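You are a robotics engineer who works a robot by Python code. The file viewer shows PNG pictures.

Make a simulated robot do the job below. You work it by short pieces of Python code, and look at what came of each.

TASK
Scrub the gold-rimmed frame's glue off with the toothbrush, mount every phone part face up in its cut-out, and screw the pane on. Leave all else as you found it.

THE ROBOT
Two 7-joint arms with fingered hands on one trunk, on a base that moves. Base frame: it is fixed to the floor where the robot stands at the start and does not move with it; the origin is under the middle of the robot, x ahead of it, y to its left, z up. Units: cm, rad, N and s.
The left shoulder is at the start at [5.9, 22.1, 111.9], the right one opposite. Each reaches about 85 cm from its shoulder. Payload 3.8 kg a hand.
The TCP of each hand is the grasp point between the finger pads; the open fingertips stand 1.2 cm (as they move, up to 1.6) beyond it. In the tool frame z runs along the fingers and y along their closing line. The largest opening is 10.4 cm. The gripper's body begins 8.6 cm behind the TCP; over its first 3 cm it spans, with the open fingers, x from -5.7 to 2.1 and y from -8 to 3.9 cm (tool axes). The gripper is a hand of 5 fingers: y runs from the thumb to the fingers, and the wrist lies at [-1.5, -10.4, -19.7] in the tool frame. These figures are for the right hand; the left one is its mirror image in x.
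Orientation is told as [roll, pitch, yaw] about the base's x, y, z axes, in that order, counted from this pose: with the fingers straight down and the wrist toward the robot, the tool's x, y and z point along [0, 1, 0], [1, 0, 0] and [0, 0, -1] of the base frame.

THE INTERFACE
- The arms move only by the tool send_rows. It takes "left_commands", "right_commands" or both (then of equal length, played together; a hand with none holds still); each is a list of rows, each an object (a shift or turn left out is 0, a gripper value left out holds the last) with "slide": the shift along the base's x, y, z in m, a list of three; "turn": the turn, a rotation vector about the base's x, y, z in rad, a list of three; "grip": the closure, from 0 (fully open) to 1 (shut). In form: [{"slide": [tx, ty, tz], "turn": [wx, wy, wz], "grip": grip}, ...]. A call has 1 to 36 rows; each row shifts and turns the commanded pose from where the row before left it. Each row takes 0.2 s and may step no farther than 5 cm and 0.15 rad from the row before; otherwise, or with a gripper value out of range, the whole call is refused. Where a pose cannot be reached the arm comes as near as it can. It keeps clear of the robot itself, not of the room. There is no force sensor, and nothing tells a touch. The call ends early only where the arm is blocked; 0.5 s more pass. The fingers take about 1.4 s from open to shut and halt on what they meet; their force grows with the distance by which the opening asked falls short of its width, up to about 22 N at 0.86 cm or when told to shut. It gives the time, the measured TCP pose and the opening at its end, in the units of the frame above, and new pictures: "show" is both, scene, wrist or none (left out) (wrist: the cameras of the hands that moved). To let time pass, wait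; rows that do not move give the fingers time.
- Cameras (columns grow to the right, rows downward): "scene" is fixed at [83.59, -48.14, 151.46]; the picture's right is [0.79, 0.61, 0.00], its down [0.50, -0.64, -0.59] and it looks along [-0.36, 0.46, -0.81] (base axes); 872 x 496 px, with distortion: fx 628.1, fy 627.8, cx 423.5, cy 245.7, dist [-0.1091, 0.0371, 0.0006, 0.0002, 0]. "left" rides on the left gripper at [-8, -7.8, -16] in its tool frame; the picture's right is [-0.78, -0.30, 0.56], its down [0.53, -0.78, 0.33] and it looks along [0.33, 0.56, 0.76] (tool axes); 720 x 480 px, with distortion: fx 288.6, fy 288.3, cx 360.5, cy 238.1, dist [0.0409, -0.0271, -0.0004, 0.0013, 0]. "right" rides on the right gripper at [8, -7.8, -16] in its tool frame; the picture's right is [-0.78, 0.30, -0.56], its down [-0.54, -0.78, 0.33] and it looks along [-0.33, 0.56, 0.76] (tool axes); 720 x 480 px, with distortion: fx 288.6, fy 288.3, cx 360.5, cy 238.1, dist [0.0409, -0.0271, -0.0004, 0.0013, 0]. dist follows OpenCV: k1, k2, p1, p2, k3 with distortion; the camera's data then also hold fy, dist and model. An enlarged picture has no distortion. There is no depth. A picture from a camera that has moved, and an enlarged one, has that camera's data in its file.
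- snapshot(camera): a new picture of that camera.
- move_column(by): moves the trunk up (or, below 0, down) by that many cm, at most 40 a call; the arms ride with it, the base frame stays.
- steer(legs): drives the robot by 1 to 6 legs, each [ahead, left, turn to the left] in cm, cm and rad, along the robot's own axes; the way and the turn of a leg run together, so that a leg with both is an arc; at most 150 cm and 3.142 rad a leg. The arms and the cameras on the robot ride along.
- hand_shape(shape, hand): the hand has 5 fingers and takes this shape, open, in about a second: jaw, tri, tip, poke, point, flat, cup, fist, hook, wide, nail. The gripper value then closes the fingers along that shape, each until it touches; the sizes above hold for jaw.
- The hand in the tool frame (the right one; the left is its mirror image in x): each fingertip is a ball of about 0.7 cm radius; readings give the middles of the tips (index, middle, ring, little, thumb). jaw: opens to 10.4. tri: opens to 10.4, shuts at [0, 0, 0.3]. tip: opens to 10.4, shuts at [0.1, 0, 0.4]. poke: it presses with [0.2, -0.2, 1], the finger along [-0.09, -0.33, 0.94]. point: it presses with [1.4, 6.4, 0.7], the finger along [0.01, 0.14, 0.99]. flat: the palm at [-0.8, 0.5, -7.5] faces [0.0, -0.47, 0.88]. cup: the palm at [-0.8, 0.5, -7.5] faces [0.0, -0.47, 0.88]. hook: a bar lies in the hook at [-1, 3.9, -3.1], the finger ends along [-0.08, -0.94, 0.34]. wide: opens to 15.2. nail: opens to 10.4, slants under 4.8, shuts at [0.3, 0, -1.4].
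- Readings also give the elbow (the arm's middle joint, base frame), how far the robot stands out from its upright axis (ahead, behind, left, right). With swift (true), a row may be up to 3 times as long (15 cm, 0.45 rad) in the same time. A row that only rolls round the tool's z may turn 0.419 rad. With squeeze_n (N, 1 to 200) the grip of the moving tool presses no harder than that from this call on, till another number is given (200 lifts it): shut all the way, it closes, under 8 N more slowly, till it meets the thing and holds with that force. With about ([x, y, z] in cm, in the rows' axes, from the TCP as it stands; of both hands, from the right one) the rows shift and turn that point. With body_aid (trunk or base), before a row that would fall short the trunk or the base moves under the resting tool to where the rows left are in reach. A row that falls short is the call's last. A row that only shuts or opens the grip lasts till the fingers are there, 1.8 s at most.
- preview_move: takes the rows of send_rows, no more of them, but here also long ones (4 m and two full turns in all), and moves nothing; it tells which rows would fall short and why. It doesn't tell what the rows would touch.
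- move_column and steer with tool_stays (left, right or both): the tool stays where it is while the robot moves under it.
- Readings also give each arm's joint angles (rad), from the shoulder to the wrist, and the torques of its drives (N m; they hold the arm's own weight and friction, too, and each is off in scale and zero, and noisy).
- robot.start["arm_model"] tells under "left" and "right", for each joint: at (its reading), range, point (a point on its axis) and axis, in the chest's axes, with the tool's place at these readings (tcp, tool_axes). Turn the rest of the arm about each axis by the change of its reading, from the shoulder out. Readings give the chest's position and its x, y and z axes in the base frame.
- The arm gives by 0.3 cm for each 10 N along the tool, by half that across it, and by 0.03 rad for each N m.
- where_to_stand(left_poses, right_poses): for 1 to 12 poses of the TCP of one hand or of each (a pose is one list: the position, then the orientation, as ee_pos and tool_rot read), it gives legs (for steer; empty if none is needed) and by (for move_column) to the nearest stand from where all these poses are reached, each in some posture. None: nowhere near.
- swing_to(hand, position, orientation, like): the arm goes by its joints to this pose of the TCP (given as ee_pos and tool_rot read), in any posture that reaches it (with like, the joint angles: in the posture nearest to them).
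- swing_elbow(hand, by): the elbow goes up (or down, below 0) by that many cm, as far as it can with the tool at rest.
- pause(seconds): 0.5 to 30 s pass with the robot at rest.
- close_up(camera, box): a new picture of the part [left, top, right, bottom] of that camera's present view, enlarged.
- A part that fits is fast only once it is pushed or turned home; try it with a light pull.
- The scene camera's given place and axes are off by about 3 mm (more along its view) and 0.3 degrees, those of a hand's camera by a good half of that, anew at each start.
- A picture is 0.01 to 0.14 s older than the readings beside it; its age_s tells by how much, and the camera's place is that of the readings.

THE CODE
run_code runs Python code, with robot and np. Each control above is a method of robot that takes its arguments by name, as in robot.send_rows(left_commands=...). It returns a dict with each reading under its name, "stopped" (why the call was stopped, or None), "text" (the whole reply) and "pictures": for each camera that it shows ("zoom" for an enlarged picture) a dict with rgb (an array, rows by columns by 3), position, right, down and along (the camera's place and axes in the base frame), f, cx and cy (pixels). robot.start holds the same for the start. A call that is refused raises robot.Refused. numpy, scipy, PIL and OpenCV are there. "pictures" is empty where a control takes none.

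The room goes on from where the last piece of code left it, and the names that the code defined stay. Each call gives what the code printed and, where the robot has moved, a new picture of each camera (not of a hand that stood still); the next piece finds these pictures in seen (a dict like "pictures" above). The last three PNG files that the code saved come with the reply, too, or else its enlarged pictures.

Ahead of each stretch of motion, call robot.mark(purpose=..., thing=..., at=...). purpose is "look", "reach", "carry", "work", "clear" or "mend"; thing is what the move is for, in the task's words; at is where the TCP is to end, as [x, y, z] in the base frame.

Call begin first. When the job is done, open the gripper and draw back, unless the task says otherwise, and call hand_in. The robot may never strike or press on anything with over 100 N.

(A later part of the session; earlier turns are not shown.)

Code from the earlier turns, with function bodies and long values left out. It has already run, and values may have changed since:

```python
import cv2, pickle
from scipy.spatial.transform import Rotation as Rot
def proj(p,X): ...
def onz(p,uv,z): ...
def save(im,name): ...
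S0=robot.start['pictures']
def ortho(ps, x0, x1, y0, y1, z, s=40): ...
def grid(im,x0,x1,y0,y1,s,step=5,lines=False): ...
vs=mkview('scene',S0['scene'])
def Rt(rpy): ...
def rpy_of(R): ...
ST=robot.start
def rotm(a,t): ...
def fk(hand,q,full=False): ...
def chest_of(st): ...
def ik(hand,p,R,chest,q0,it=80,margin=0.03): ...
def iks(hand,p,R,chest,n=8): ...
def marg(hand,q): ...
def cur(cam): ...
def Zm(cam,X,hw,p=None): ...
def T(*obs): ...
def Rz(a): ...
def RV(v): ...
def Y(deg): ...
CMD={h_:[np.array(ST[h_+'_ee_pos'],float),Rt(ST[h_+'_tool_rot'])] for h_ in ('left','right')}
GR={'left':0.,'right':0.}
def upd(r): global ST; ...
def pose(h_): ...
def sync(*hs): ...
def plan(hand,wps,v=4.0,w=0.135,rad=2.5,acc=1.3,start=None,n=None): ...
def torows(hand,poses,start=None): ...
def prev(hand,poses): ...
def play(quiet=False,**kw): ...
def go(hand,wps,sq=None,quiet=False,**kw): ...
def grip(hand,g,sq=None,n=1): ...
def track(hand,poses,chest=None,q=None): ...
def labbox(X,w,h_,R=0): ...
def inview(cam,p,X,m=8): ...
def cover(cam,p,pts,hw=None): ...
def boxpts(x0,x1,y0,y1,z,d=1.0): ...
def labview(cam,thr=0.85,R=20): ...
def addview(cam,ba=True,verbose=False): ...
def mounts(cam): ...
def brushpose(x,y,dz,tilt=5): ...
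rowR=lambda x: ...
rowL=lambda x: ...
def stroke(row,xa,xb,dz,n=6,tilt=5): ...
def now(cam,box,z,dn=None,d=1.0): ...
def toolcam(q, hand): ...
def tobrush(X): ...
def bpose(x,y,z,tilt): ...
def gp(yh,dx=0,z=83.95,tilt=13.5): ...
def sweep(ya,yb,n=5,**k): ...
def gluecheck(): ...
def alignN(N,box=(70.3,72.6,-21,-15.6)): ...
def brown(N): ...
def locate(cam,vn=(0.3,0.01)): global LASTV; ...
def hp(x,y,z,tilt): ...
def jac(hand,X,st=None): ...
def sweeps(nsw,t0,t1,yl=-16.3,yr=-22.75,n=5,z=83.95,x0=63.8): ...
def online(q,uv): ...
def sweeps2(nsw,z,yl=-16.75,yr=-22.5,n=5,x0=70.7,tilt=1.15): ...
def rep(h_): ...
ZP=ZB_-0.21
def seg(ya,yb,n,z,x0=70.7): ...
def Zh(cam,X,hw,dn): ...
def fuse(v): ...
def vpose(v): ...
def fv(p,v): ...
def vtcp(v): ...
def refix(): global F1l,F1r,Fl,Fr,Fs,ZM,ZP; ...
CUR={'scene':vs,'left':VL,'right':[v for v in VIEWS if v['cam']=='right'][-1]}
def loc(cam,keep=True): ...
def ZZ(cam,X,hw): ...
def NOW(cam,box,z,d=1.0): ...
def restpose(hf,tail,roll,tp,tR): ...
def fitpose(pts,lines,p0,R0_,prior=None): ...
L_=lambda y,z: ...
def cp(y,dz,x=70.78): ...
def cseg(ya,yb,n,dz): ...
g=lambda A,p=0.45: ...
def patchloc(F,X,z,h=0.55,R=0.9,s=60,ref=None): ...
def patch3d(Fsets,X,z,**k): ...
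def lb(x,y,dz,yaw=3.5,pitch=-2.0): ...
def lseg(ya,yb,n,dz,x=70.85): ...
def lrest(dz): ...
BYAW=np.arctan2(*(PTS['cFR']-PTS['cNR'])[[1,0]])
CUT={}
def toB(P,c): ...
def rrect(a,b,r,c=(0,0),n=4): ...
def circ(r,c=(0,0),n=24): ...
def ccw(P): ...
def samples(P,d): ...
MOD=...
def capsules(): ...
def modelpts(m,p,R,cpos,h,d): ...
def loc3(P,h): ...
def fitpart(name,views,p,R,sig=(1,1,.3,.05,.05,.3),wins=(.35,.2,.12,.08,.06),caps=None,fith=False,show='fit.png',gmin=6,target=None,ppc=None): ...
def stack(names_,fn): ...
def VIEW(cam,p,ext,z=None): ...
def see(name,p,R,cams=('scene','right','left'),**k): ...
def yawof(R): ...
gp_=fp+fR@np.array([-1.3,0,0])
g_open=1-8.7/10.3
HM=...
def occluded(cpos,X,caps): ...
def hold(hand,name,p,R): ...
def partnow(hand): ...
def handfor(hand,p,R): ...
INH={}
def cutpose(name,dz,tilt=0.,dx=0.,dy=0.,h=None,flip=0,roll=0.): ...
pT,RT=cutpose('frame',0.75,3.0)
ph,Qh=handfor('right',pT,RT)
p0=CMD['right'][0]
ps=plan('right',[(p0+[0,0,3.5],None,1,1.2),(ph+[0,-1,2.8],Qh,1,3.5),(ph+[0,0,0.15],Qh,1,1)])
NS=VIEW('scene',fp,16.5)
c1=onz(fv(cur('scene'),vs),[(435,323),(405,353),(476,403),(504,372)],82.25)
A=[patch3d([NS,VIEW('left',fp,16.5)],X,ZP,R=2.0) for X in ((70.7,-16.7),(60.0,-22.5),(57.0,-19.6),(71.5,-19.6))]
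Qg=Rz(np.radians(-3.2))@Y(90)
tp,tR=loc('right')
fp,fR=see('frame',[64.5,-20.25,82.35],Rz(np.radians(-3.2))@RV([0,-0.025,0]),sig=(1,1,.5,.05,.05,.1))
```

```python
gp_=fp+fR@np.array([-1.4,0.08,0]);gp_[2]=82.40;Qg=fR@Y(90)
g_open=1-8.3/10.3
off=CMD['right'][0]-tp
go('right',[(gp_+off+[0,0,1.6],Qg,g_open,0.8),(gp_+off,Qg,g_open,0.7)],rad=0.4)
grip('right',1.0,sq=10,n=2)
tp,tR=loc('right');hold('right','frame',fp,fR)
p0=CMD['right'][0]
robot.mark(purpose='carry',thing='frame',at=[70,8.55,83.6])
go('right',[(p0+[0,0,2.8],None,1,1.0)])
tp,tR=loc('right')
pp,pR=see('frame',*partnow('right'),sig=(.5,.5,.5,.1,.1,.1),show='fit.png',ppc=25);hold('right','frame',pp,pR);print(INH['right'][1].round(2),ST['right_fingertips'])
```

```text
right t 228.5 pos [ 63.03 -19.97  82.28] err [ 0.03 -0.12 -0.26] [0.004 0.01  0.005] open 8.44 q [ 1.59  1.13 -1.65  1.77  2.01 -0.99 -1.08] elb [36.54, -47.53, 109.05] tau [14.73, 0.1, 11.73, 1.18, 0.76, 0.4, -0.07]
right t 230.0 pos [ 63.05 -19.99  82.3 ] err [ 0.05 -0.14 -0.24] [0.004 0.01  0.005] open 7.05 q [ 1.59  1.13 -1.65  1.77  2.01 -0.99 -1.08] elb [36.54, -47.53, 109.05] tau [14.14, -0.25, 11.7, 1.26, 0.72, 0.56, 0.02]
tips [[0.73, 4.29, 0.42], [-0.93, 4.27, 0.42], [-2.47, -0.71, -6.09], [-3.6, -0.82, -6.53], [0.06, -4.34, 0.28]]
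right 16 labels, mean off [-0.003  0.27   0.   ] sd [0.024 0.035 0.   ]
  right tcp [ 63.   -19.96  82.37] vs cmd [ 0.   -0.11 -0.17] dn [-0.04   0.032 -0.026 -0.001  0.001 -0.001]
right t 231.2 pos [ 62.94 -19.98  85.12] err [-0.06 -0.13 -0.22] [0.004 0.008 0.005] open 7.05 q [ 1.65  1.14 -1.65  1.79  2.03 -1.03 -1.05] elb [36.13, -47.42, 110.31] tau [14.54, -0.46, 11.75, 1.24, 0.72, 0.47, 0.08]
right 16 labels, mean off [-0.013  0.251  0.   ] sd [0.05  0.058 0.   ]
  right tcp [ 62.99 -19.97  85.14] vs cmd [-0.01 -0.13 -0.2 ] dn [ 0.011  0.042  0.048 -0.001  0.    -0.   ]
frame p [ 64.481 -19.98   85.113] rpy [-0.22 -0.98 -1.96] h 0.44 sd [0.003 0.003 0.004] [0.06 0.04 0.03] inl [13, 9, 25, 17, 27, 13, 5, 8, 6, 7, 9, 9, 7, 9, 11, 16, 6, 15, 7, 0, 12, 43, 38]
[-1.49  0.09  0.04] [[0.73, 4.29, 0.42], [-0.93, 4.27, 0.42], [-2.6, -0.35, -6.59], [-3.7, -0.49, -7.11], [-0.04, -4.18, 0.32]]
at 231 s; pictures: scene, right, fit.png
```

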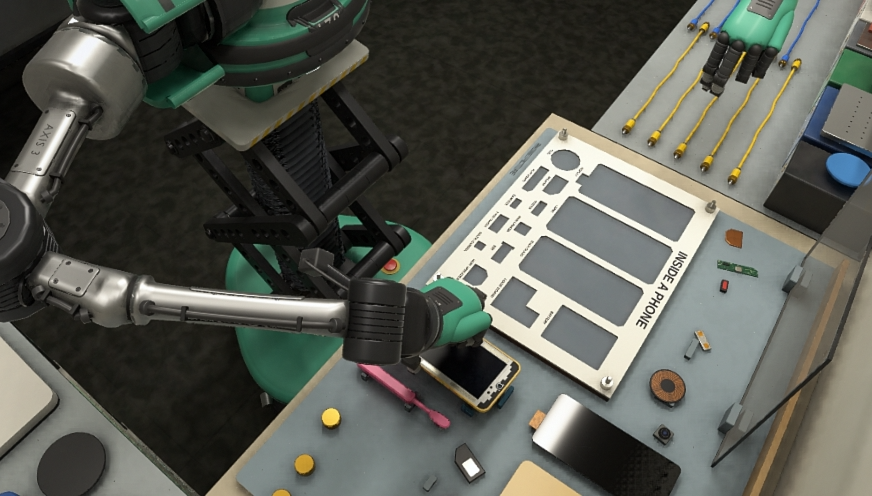

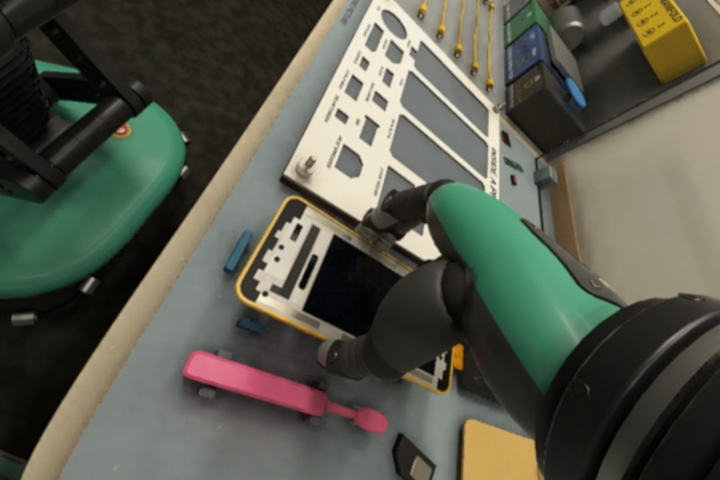

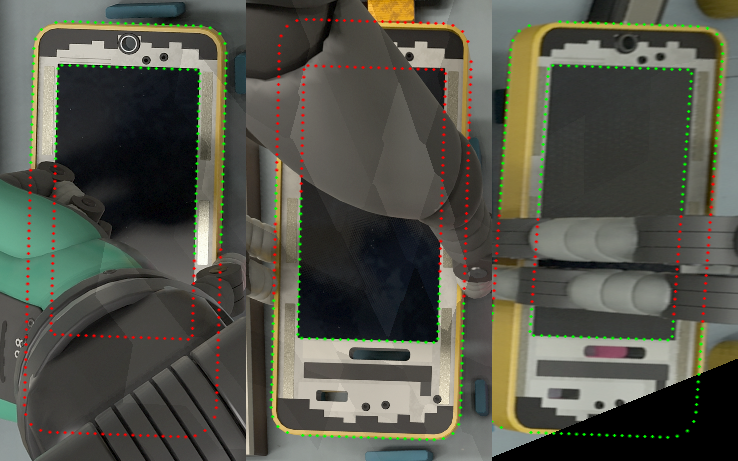

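```python
TILT=5.9
def perr(pT,RT,pp,pR):
    e=Rz(BYAW).T@(pT-pp);er=np.degrees(Rot.from_matrix(RT@pR.T).as_rotvec());print('  to go',e.round(3),er.round(2));return e,er
def corr(hand,pT,RT,pp,pR):
    """command that moves the part from its measured pose to the target"""
    dR=RT@pR.T;tp,_=vtcp(CUR[hand]);c_,Q=CMD[hand];return c_+(pT+dR@(tp-pp))-tp,dR@Q
pT,RT=cutpose('frame',1.1,TILT,dx=-0.2);ph,Qh=handfor('right',pT,RT);ph=ph+[0,0.03,0.3]
p0=CMD['right'][0]
ps=plan('right',[(p0+[0.5,1.5,1.4],None,1,2),(ph+[0,-2,2.4],Qh,1,3.5),(ph,Qh,1,0.9)]);print(prev('right',ps))
play(right=ps);tp,tR=loc('right')
pp,pR=see('frame',*partnow('right'),sig=(.5,.5,.5,.1,.1,.1));hold('right','frame',pp,pR);perr(pT,RT,pp,pR);print(INH['right'][1].round(2))
```

```text
every row is in reach
right t 234.5 pos [69.62  8.49 84.21] err [ 0.01 -0.03 -0.25] [0.005 0.006 0.003] open 7.05 q [ 1.63  0.2  -1.64  1.07  2.06 -1.04 -0.84] elb [50.31, -24.92, 108.22] tau [20.84, -0.52, 10.51, 1.27, 0.67, 0.7, 0.02]
right 13 labels, mean off [-0.107 -0.017  0.   ] sd [0.022 0.031 0.   ]
  right tcp [69.65  8.51 84.28] vs cmd [ 0.03 -0.01 -0.18] dn [ 0.055 -0.     0.03  -0.     0.    -0.001]
frame p [71.132  8.631 83.997] rpy [0.7  6.43 1.88] h 0.44 sd [0.004 0.003 0.004] [0.06 0.04 0.03] inl [16, 7, 55, 9, 3, 5, 6, 11, 6, 0, 7, 9, 5, 17, 9, 2, 17, 5, 5, 13, 22, 7, 6, 2, 25, 11]
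  to go [-0.044 -0.051 -0.04 ] [-0.68 -0.55 -0.19]
[-1.51  0.12  0.11]
at 235 s; pictures: scene, right, fit.png
```

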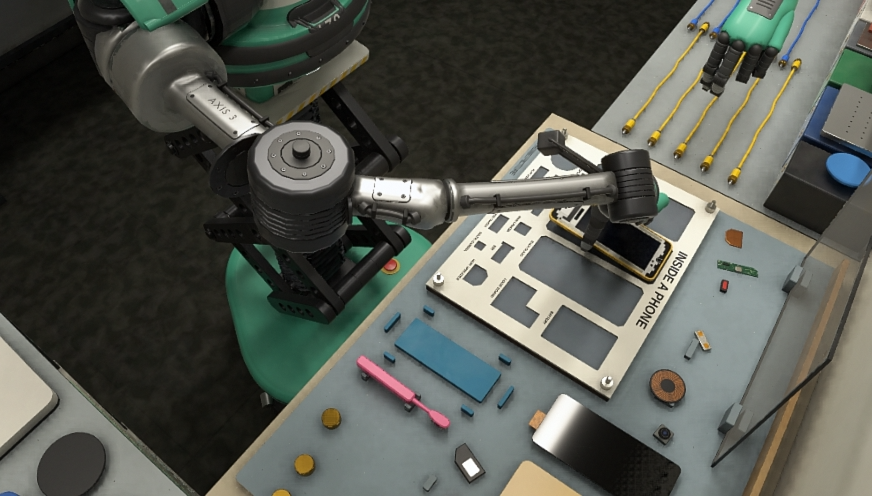

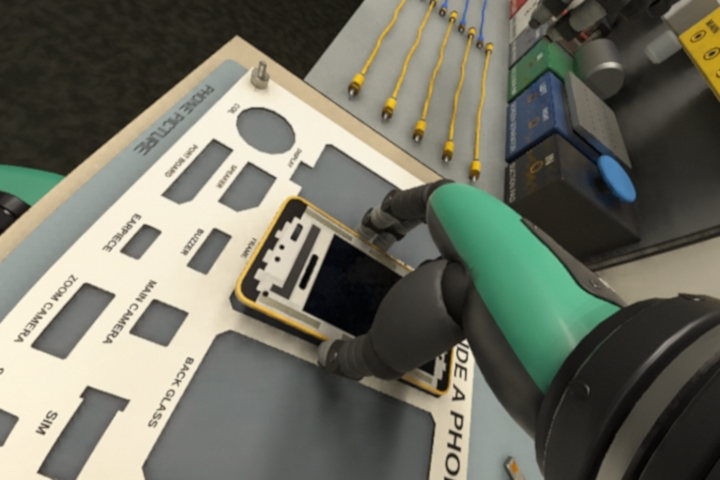

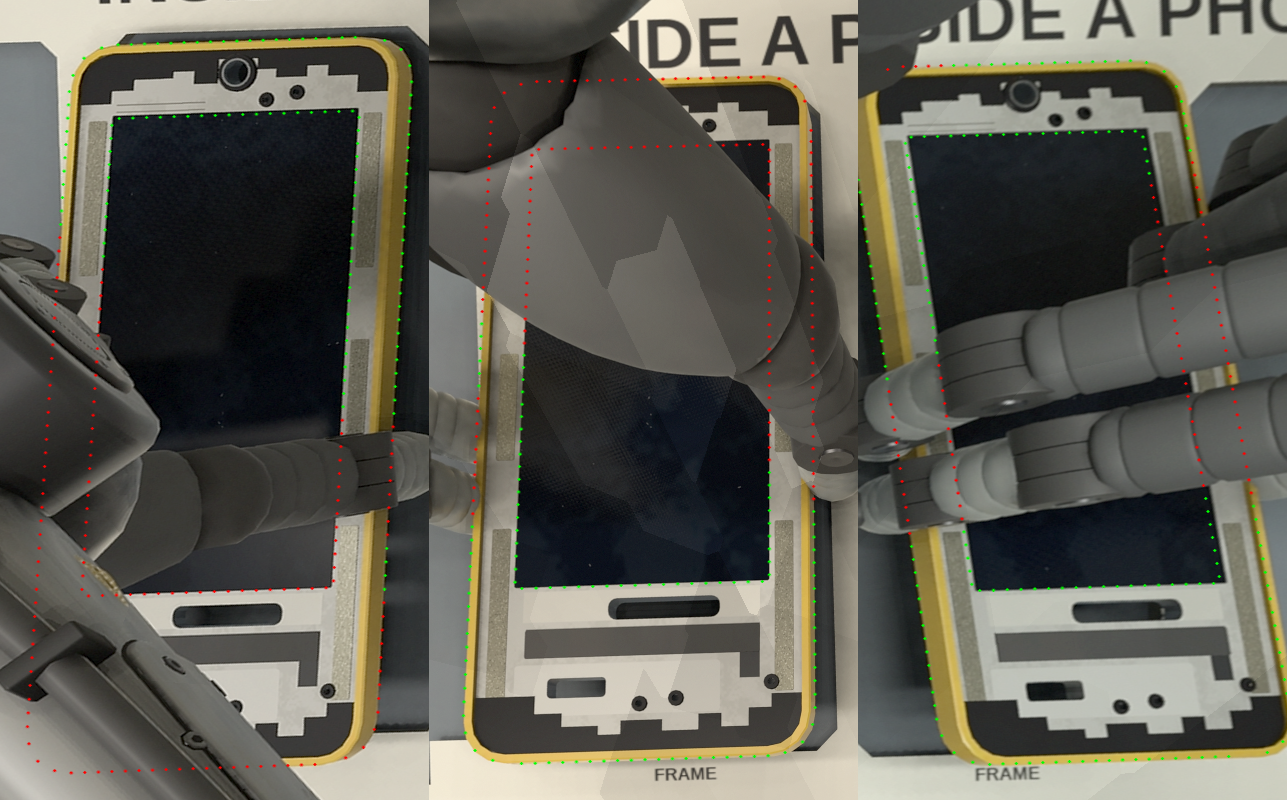

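```python
import inspect, time
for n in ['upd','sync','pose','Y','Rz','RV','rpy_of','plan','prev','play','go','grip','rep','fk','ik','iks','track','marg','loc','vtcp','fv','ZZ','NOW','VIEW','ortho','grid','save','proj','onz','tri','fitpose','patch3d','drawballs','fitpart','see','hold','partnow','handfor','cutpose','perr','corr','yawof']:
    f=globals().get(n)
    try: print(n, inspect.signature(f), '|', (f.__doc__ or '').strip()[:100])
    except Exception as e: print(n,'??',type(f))
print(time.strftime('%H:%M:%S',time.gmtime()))
print({k:(v if not isinstance(v,(dict,)) else '..') for k,v in ST.items() if k not in('text','pictures')})
print(CMD,GR)
print({k:list(v.keys()) for k,v in MOD.items()})
print({k:(np.round(v['c'],2),np.round(v['size'],2)) for k,v in CUT.items()})
NOW('scene',[0,0,872,496],1)
```

```text
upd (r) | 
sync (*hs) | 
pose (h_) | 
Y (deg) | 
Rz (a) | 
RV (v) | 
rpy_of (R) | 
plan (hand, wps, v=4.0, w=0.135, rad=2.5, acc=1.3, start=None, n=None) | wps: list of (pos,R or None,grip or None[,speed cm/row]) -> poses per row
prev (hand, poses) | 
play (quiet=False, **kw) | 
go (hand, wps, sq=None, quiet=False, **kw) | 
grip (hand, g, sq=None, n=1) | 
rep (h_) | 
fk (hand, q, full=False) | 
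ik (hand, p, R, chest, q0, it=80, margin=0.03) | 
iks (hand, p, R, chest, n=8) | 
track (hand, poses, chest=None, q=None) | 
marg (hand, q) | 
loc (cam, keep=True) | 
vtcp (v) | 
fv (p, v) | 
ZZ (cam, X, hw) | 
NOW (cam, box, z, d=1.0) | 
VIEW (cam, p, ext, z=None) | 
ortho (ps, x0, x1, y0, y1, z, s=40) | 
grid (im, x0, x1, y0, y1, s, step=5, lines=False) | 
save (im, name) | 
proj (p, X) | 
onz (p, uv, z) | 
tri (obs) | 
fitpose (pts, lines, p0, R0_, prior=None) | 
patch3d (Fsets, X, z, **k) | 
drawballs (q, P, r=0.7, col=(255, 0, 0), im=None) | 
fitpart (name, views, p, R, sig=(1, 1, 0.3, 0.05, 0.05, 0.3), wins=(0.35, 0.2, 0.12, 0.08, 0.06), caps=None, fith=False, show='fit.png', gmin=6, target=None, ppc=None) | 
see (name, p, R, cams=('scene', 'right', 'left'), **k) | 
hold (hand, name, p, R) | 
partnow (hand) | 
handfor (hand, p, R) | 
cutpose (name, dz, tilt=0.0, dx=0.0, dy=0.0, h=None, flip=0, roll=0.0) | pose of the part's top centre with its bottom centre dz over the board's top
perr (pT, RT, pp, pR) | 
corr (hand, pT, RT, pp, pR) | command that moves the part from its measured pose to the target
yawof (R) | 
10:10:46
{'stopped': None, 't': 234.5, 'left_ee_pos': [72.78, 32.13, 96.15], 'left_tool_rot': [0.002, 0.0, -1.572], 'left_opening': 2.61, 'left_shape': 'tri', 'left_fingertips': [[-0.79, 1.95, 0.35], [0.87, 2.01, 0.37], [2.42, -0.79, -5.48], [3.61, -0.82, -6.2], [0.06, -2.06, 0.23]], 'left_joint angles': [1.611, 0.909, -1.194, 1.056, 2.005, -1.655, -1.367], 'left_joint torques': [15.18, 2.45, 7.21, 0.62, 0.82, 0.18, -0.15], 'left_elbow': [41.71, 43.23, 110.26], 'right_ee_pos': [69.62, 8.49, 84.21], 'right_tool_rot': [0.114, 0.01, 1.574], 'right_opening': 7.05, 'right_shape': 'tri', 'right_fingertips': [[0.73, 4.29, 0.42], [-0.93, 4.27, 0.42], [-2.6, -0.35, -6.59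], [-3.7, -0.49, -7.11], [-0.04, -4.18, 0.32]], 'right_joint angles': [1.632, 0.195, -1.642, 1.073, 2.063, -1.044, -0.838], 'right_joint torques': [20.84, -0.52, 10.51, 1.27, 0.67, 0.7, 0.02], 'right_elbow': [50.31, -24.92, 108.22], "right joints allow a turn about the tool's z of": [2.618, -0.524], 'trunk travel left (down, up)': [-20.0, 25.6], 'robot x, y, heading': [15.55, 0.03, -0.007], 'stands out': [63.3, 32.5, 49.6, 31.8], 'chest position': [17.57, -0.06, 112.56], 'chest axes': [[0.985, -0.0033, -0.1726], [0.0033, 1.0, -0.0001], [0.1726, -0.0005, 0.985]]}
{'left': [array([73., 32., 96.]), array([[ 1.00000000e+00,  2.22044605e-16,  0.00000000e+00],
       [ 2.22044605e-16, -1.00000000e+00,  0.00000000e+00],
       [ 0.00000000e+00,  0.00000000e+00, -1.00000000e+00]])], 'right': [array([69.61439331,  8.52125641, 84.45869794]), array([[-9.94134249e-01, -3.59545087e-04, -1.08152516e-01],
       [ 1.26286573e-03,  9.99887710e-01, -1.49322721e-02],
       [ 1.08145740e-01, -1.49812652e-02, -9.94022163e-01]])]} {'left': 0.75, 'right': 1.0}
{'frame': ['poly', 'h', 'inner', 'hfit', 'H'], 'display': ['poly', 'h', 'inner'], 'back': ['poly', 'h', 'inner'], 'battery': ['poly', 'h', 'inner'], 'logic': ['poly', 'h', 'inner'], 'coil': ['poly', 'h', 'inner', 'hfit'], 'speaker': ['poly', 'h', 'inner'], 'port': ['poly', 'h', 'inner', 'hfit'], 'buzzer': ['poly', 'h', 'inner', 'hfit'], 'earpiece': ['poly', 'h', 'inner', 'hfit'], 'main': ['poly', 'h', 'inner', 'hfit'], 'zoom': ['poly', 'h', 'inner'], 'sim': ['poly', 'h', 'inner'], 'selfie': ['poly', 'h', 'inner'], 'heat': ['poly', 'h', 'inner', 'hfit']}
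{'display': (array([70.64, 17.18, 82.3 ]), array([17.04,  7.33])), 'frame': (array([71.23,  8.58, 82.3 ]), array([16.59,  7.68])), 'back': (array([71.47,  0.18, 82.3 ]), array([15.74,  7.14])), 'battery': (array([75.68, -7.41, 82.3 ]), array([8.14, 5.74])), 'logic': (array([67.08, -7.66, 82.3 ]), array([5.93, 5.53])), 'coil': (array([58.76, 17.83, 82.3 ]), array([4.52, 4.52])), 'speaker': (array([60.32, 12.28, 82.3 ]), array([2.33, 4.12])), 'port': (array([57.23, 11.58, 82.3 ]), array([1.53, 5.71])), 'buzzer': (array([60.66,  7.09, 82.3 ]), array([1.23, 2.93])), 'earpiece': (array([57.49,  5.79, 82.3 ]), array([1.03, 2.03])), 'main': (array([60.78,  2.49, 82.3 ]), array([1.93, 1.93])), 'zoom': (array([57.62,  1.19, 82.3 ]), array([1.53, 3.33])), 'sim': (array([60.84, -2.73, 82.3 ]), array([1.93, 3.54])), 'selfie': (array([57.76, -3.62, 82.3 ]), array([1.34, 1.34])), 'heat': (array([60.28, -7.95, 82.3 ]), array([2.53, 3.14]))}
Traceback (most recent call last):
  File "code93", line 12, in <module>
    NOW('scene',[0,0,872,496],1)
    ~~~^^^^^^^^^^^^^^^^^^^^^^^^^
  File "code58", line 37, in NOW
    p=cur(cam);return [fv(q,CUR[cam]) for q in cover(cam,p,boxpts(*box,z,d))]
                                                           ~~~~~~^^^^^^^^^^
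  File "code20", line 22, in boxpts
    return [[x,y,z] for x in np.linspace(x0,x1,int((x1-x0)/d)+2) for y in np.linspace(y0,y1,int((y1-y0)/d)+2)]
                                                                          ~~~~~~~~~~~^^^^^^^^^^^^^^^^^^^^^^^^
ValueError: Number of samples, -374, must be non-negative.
at 235 s; pictures: none, as the robot has not moved
```

```python
from PIL import Image
ims=[]
for c in ['scene','left','right']:
    r=robot.snapshot(camera=c); p=r['pictures'][c]
    Image.fromarray(p['rgb']).save(c+'_now.png')
print(MOD['frame']['h'],MOD['frame']['H'],MOD['frame']['poly'].shape, MOD['frame']['poly'].min(0),MOD['frame']['poly'].max(0))
for n in MOD: print(n,MOD[n]['h'],np.round(np.ptp(MOD[n]['poly'],axis=0),2), len(MOD[n]['inner']) if MOD[n]['inner'] is not None else None)
```

```text
0.44 0.56 (16, 2) [-8.23 -3.78] [8.23 3.78]
frame 0.44 [16.46  7.56] 1
display 0.25 [15.8  7.2] 0
back 0.15 [15.6  7. ] 0
battery 0.45 [8.  5.6] 0
logic 0.12 [5.8 5.4] 0
coil 0.1 [4.4 4.4] 1
speaker 0.45 [2.2 4. ] 0
port 0.1 [1.4 5.6] 0
buzzer 0.4 [1.1 2.8] 0
earpiece 0.4 [0.9 1.9] 0
main 0.5 [1.8 1.8] 0
zoom 0.6 [1.4 3.2] 0
sim 0.15 [1.8 3.4] 0
selfie 0.4 [1.2 1.2] 0
heat 0.12 [2.4 3. ] 0
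at 235 s; pictures: scene_now.png, left_now.png, right_now.png
```

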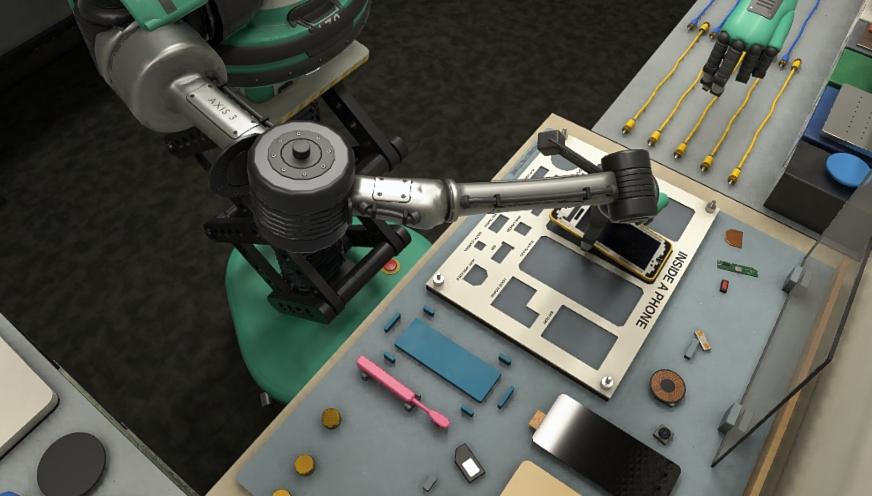

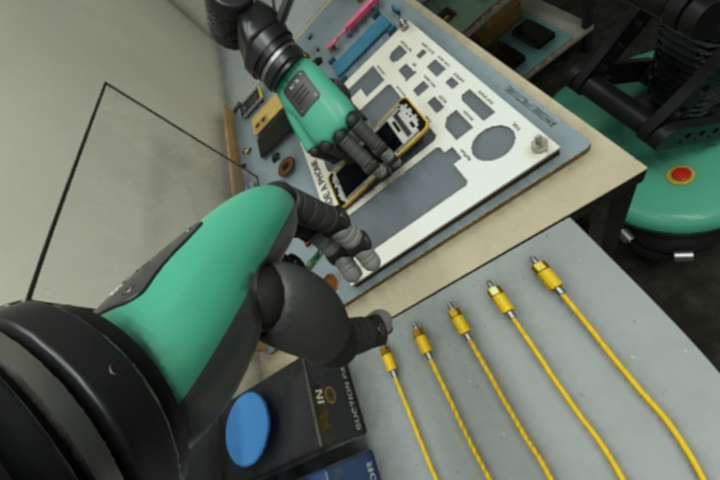

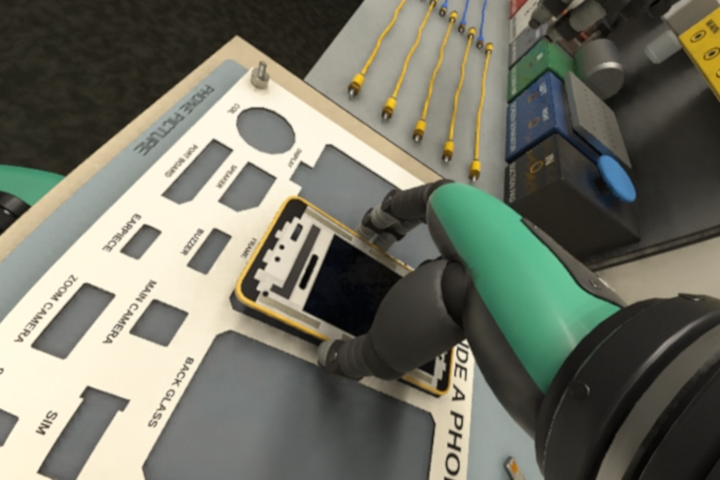

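```python
pT,RT=cutpose('frame',0.65,5.9,dx=-0.15)
c,Rc=corr('right',pT,RT,pp,pR)
print(c,rpy_of(Rc),CMD['right'][0])
robot.mark(purpose='carry',thing='gold-rimmed frame',at=[float(x) for x in c])
go('right',[(c,Rc,None,0.25)])
loc('right')
p0,R0=partnow('right')
pp,pR=see('frame',p0,R0)
print(pp,rpy_of(pR)); print(perr(pT,RT,pp,pR)); print(ST['right_joint torques'],ST['right_opening'])
```

```text
[69.61864547  8.47904889 83.95554202] [0.09879112 0.02677997 1.56762745] [69.61439331  8.52125641 84.45869794]
right t 235.5 pos [69.64  8.43 83.72] err [ 0.02 -0.05 -0.24] [0.004 0.009 0.001] open 7.05 q [ 1.63  0.19 -1.65  1.08  2.05 -1.03 -0.83] elb [50.25, -24.9, 108.19] tau [19.97, -1.12, 10.52, 0.85, 0.64, 0.65, 0.02]
right 13 labels, mean off [ 0.084 -0.002  0.   ] sd [0.04  0.032 0.   ]
  right tcp [69.66  8.49 83.77] vs cmd [ 0.04  0.01 -0.19] dn [ 0.01  -0.049 -0.054  0.     0.    -0.   ]
frame p [71.168  8.598 83.511] rpy [-0.03  5.84  1.53] h 0.44 sd [0.004 0.003 0.004] [0.07 0.04 0.03] inl [25, 21, 33, 1, 6, 6, 9, 7, 2, 6, 9, 8, 15, 12, 13, 3, 5, 3, 12, 12, 0, 5, 0, 39, 8]
[71.168462    8.59753433 83.51142338] [-0.00028712 -0.00237517  0.00024318]
  to go [-0.03  -0.017 -0.004] [0.03 0.06 0.09]
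(array([-0.02987961, -0.01650174, -0.00428669]), array([0.03004443, 0.05848716, 0.08751553]))
[19.97, -1.12, 10.52, 0.85, 0.64, 0.65, 0.02] 7.05
at 236 s; pictures: scene, right, fit.png
```

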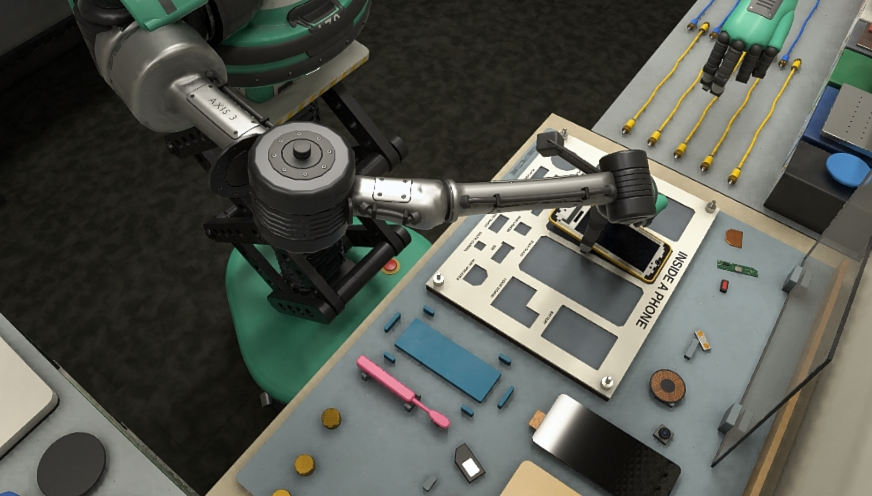

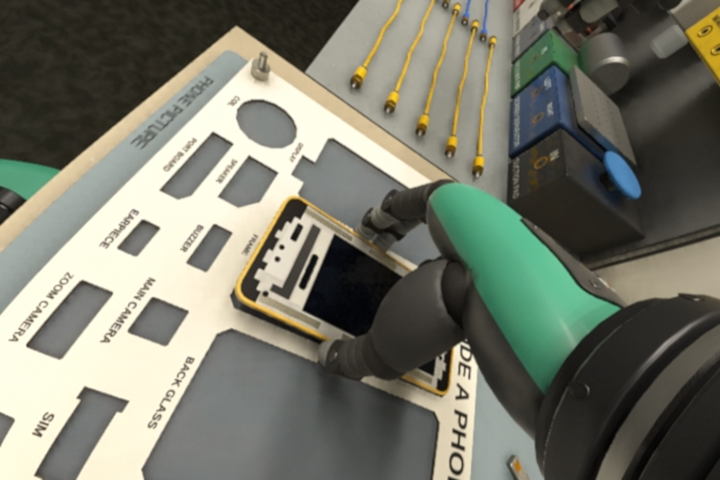

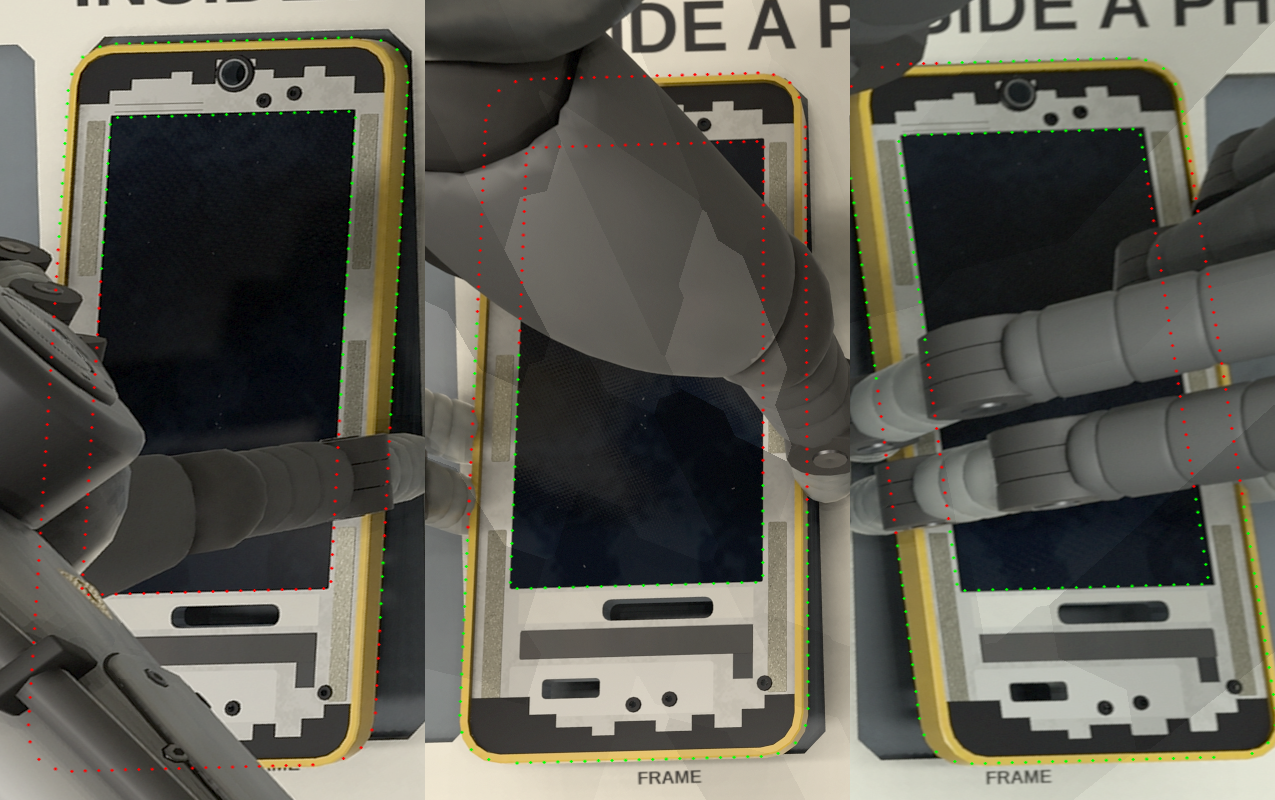

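```python
pT,RT=cutpose('frame',0.6,5.9,dx=0.07)
c,Rc=corr('right',pT,RT,pp,pR)
print(c,rpy_of(Rc),CMD['right'][0])
robot.mark(purpose='carry',thing='gold-rimmed frame',at=[float(x) for x in c])
go('right',[(c,Rc,None,0.2)])
loc('right')
p0,R0=partnow('right')
pp,pR=see('frame',p0,R0)
print(pp,rpy_of(pR)); print(perr(pT,RT,pp,pR)); print(ST['right_joint torques'],ST['right_opening'])
```

```text
[69.80958943  8.46547752 83.90273557] [-3.11502177  0.00381916 -3.11666224] [69.61864547  8.47904889 83.95554202]
right t 236.2 pos [69.91  8.48 83.75] err [ 0.1   0.01 -0.15] [ 2.193 -2.143 -0.061] open 7.05 q [ 1.63  0.19 -1.65  1.06  2.05 -1.04 -0.83] elb [50.53, -24.73, 108.29] tau [20.91, -0.46, 10.08, 1.26, 0.61, 0.7, 0.1]
right 13 labels, mean off [-0.025  0.1    0.   ] sd [0.033 0.028 0.   ]
  right tcp [69.82  8.48 83.75] vs cmd [ 0.01  0.02 -0.15] dn [18.147 -7.073  1.219 -0.562 -1.391  0.271]
frame p [71.338  8.596 83.478] rpy [0.2  6.02 1.57] h 0.44 sd [0.004 0.003 0.004] [0.06 0.04 0.03] inl [24, 13, 35, 2, 0, 0, 5, 6, 2, 0, 9, 9, 8, 16, 10, 2, 12, 1, 5, 5, 13, 22, 7, 4, 3, 25, 8]
[71.33750102  8.59587114 83.47806144] [-0.00542124  0.00533126  0.00099347]
  to go [ 0.021 -0.01  -0.021] [-0.19 -0.12  0.07]
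(array([ 0.0211955 , -0.01007214, -0.02092475]), array([-0.19360636, -0.12199778,  0.06837584]))
[20.91, -0.46, 10.08, 1.26, 0.61, 0.7, 0.1] 7.05
at 236 s; pictures: scene, fit.png
```

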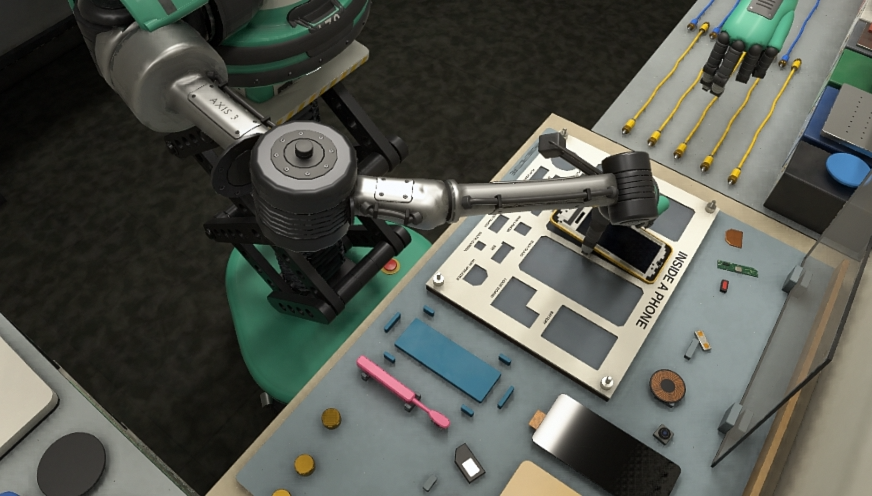

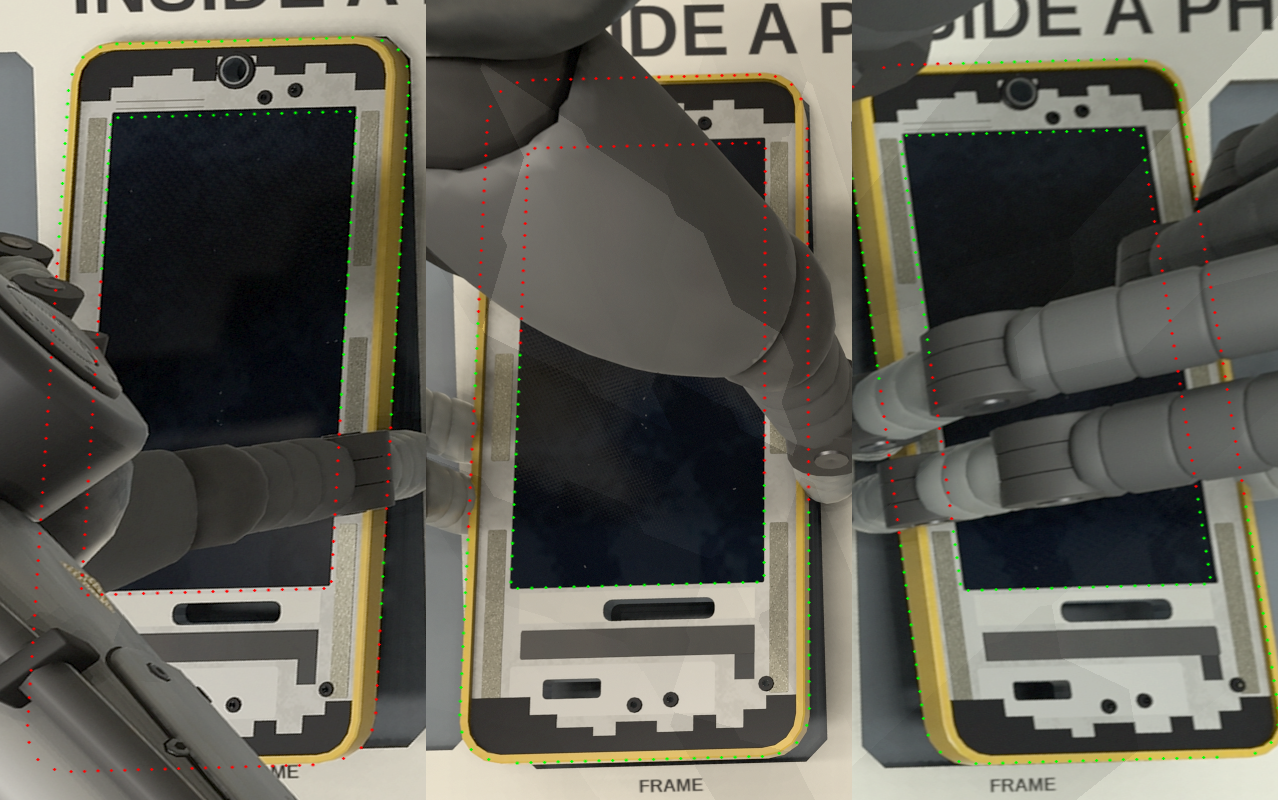

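```python
R0=np.array([[0,1,0],[1,0,0],[0,0,-1.]])
import types, dis
used=set()
def gl(code):
    for i in dis.get_instructions(code):
        if i.opname=='LOAD_GLOBAL': used.add(i.argval)
    for k in code.co_consts:
        if isinstance(k,types.CodeType): gl(k)
for k_,f_ in list(globals().items()):
    if isinstance(f_,types.FunctionType) and f_.__code__.co_filename.startswith('code'): gl(f_.__code__)
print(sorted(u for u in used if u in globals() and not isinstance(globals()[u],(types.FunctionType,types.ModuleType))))
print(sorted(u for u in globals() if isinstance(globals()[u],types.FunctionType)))
print(rpy_of(CMD['right'][1]),pose('right'))
print(loc('right'))
pp,pR=see('frame',pp,pR)
print(perr(pT,RT,pp,pR))
```

```text
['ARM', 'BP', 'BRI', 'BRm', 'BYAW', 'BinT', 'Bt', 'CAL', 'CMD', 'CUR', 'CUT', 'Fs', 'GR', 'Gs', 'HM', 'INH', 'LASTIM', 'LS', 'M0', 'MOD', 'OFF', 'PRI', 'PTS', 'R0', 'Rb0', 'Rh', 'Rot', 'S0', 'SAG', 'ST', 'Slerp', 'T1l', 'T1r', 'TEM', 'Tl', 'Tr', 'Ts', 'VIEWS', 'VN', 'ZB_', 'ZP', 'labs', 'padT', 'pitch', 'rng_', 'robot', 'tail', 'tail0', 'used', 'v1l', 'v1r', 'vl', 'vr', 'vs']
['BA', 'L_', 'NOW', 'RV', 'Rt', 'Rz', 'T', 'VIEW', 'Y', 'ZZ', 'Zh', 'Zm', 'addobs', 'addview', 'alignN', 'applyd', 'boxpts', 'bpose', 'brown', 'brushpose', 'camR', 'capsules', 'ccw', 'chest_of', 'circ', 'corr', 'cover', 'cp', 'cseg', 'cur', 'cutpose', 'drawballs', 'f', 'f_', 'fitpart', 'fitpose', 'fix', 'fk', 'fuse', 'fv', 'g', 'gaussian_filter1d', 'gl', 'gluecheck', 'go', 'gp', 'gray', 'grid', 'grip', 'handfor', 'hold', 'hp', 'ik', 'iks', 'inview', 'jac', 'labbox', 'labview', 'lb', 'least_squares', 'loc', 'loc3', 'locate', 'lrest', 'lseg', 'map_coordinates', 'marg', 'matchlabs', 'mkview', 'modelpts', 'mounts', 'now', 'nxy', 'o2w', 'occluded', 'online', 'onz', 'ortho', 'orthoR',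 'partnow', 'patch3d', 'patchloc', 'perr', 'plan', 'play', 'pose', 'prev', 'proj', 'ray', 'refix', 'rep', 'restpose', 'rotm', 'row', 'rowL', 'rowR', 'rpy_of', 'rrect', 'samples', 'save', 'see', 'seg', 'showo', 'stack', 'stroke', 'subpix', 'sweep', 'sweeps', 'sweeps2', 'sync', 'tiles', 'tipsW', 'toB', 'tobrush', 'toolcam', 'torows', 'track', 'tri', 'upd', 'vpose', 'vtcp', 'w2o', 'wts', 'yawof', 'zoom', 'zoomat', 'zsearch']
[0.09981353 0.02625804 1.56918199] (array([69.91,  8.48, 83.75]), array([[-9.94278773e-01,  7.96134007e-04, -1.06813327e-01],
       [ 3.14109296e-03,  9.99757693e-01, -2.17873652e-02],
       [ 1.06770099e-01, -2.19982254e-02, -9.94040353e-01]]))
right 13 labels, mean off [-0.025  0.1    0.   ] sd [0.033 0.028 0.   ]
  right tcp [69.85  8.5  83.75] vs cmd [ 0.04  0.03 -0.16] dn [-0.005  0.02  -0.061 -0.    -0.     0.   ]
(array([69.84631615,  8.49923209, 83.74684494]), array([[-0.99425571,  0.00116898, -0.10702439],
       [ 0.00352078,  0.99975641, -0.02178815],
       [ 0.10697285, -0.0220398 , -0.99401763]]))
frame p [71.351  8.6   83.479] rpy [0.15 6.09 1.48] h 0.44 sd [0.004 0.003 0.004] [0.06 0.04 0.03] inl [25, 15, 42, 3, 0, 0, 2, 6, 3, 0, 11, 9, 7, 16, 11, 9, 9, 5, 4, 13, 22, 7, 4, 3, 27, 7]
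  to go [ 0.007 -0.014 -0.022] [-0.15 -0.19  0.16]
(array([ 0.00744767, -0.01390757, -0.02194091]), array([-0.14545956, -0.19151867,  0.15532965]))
at 236 s; pictures: fit.png
```

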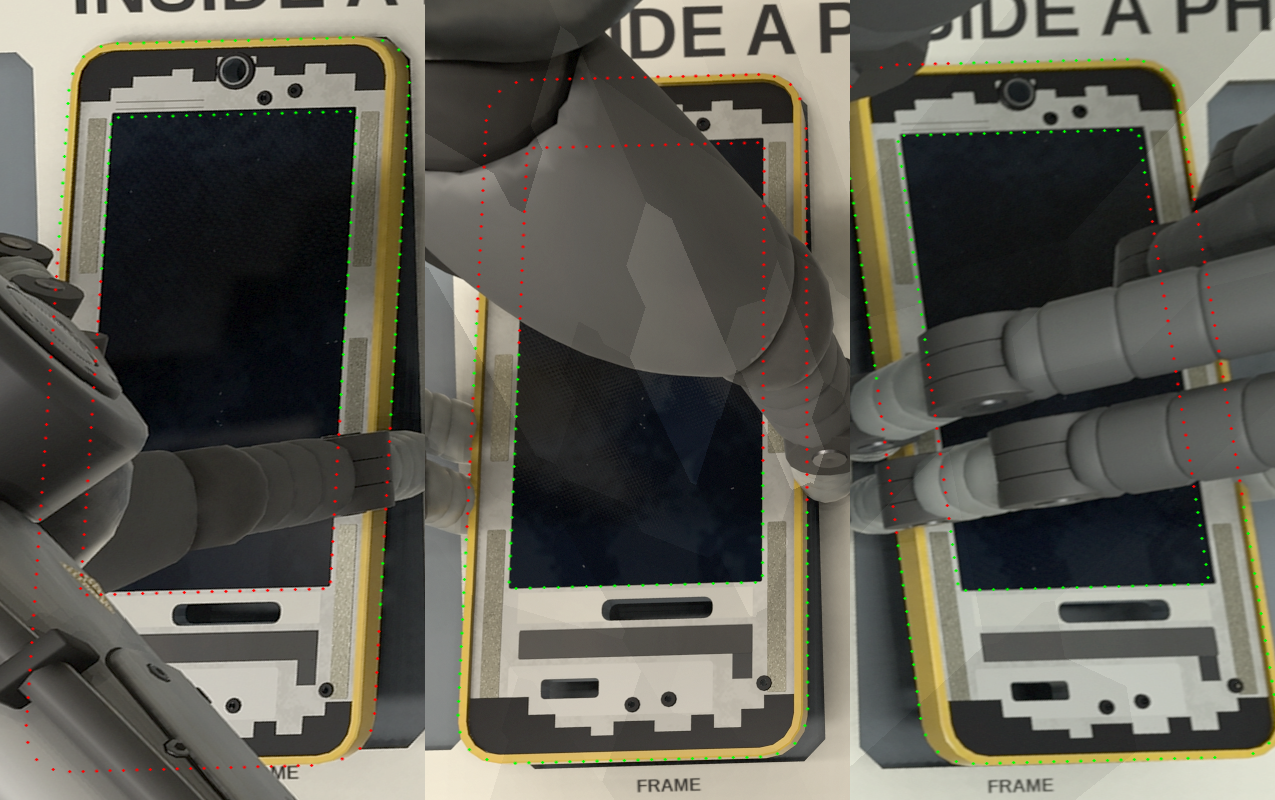

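```python
robot.mark(purpose='clear',thing='gold-rimmed frame',at=[69.8,8.5,83.75])
grip('right',0.25,sq=200)
loc('right')
pT,RT=cutpose('frame',-0.3,0)
pp,pR=see('frame',pT,RT)
print(perr(pT,RT,pp,pR))
```

```text
right t 237.5 pos [69.94  8.45 83.78] err [ 0.13 -0.02 -0.12] [ 0.004  0.005 -0.   ] open 7.74 q [ 1.63  0.19 -1.65  1.06  2.05 -1.04 -0.83] elb [50.53, -24.73, 108.29] tau [20.17, -1.01, 10.07, 0.93, 0.65, 0.56, 0.0]
tips [[0.81, 4.59, 0.41], [-0.95, 4.59, 0.4], [-2.56, -0.65, -5.91], [-3.6, -0.85, -6.55], [-0.01, -4.7, 0.31]]
right 13 labels, mean off [-0.022  0.1    0.   ] sd [0.035 0.029 0.   ]
  right tcp [69.87  8.47 83.78] vs cmd [ 0.06  0.   -0.13] dn [-0.008  0.015 -0.065 -0.    -0.     0.   ]
frame p [71.231  8.539 82.509] rpy [0.02 0.03 1.39] h 0.44 sd [0.003 0.003 0.004] [0.07 0.05 0.04] inl [0, 4, 18, 24, 25, 1, 7, 7, 6, 6, 2, 2, 9, 11, 7, 22, 12, 4, 20, 2, 11, 12, 5, 37, 7, 7, 8, 15, 0]
  to go [0.002 0.044 0.051] [-0.02 -0.03  0.22]
(array([0.00192611, 0.04380742, 0.05088909]), array([-0.02182017, -0.03258065,  0.22288281]))
at 237 s; pictures: scene, right, fit.png
```

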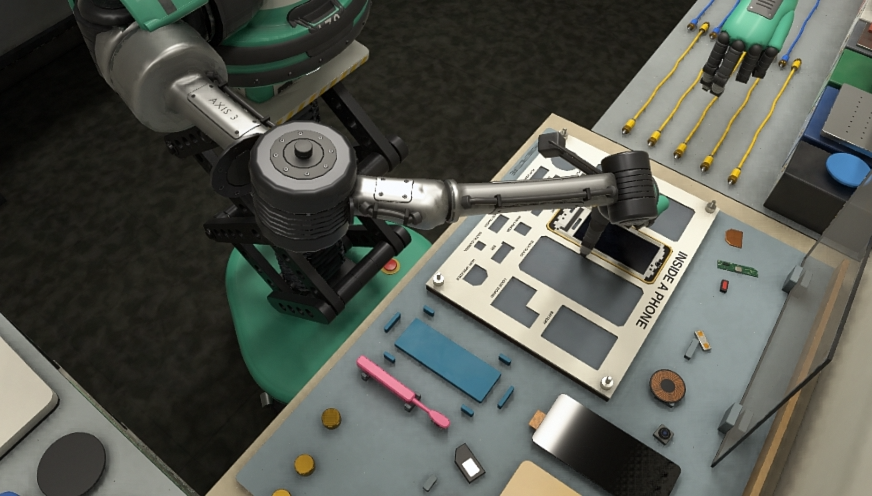

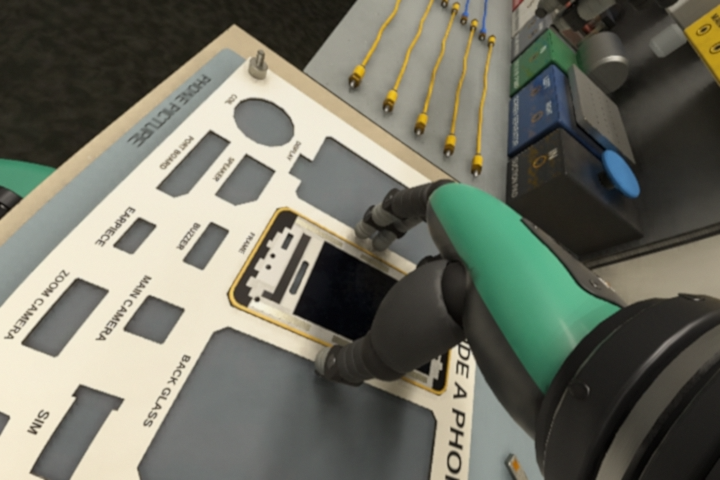

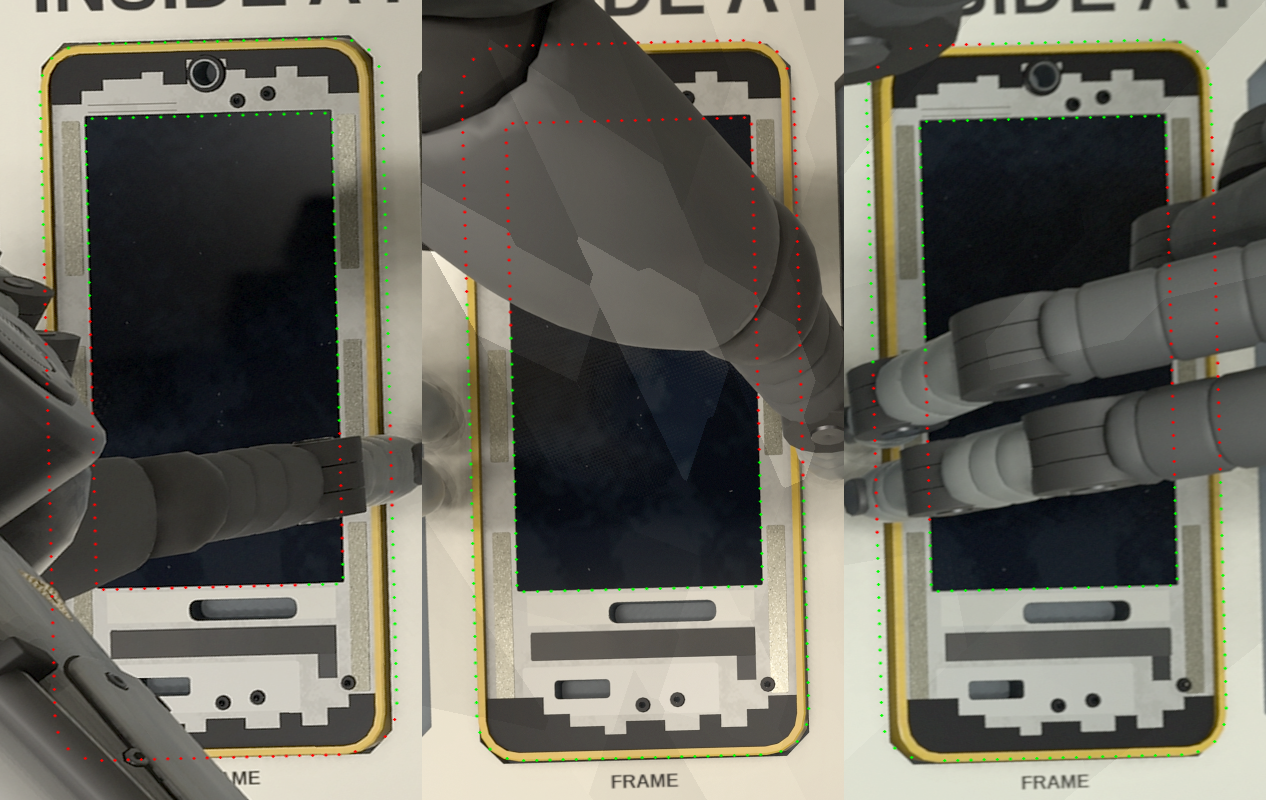

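```python
Rp=Y(91.6)
robot.mark(purpose='work',thing='gold-rimmed frame',at=[71.2,8.55,83.6])
go('right',[(np.array([70.3,8.5,85.1]),Rp,0.3,0.7),(np.array([71.2,8.55,85.0]),Rp,0.62,0.5),(np.array([71.2,8.55,84.0]),Rp,0.62,0.6),(np.array([71.2,8.55,83.45]),Rp,0.62,0.25)],rad=0.5)
loc('right')
pp,pR=see('frame',pp,pR)
print(perr(pT,RT,pp,pR)); print(ST['right_fingertips'])
```

```text
right t 239.7 pos [71.14  8.46 83.55] err [-0.06 -0.09  0.1 ] [0.006 0.01  0.   ] open 3.81 q [ 1.61  0.21 -1.63  1.09  2.   -0.98 -0.89] elb [50.53, -25.24, 107.63] tau [17.18, -1.09, 7.4, 0.96, 0.25, 0.07, 0.07]
right 11 labels, mean off [ 0.052 -0.098  0.   ] sd [0.047 0.024 0.   ]
  right tcp [71.09  8.64 83.6 ] vs cmd [-0.11  0.09  0.15] dn [ 0.027 -0.144  0.002 -0.     0.    -0.   ]
frame p [71.263  8.551 82.489] rpy [ 0.04 -0.03  1.44] h 0.44 sd [0.004 0.003 0.004] [0.08 0.06 0.04] inl [3, 19, 5, 41, 8, 1, 0, 0, 5, 7, 1, 2, 10, 7, 17, 5, 3, 8, 7, 1, 2, 5, 13, 14, 10, 37, 6, 9, 0, 11, 0]
  to go [-0.031  0.032  0.071] [-0.04  0.03  0.18]
(array([-0.03076849,  0.0324619 ,  0.07112318]), array([-0.04189487,  0.02920095,  0.18074118]))
[[0.8, 2.59, 0.38], [-0.91, 2.65, 0.37], [-2.55, -0.74, -5.46], [-3.62, -0.78, -6.06], [0.01, -2.72, 0.35]]
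at 240 s; pictures: scene, right, fit.png
```

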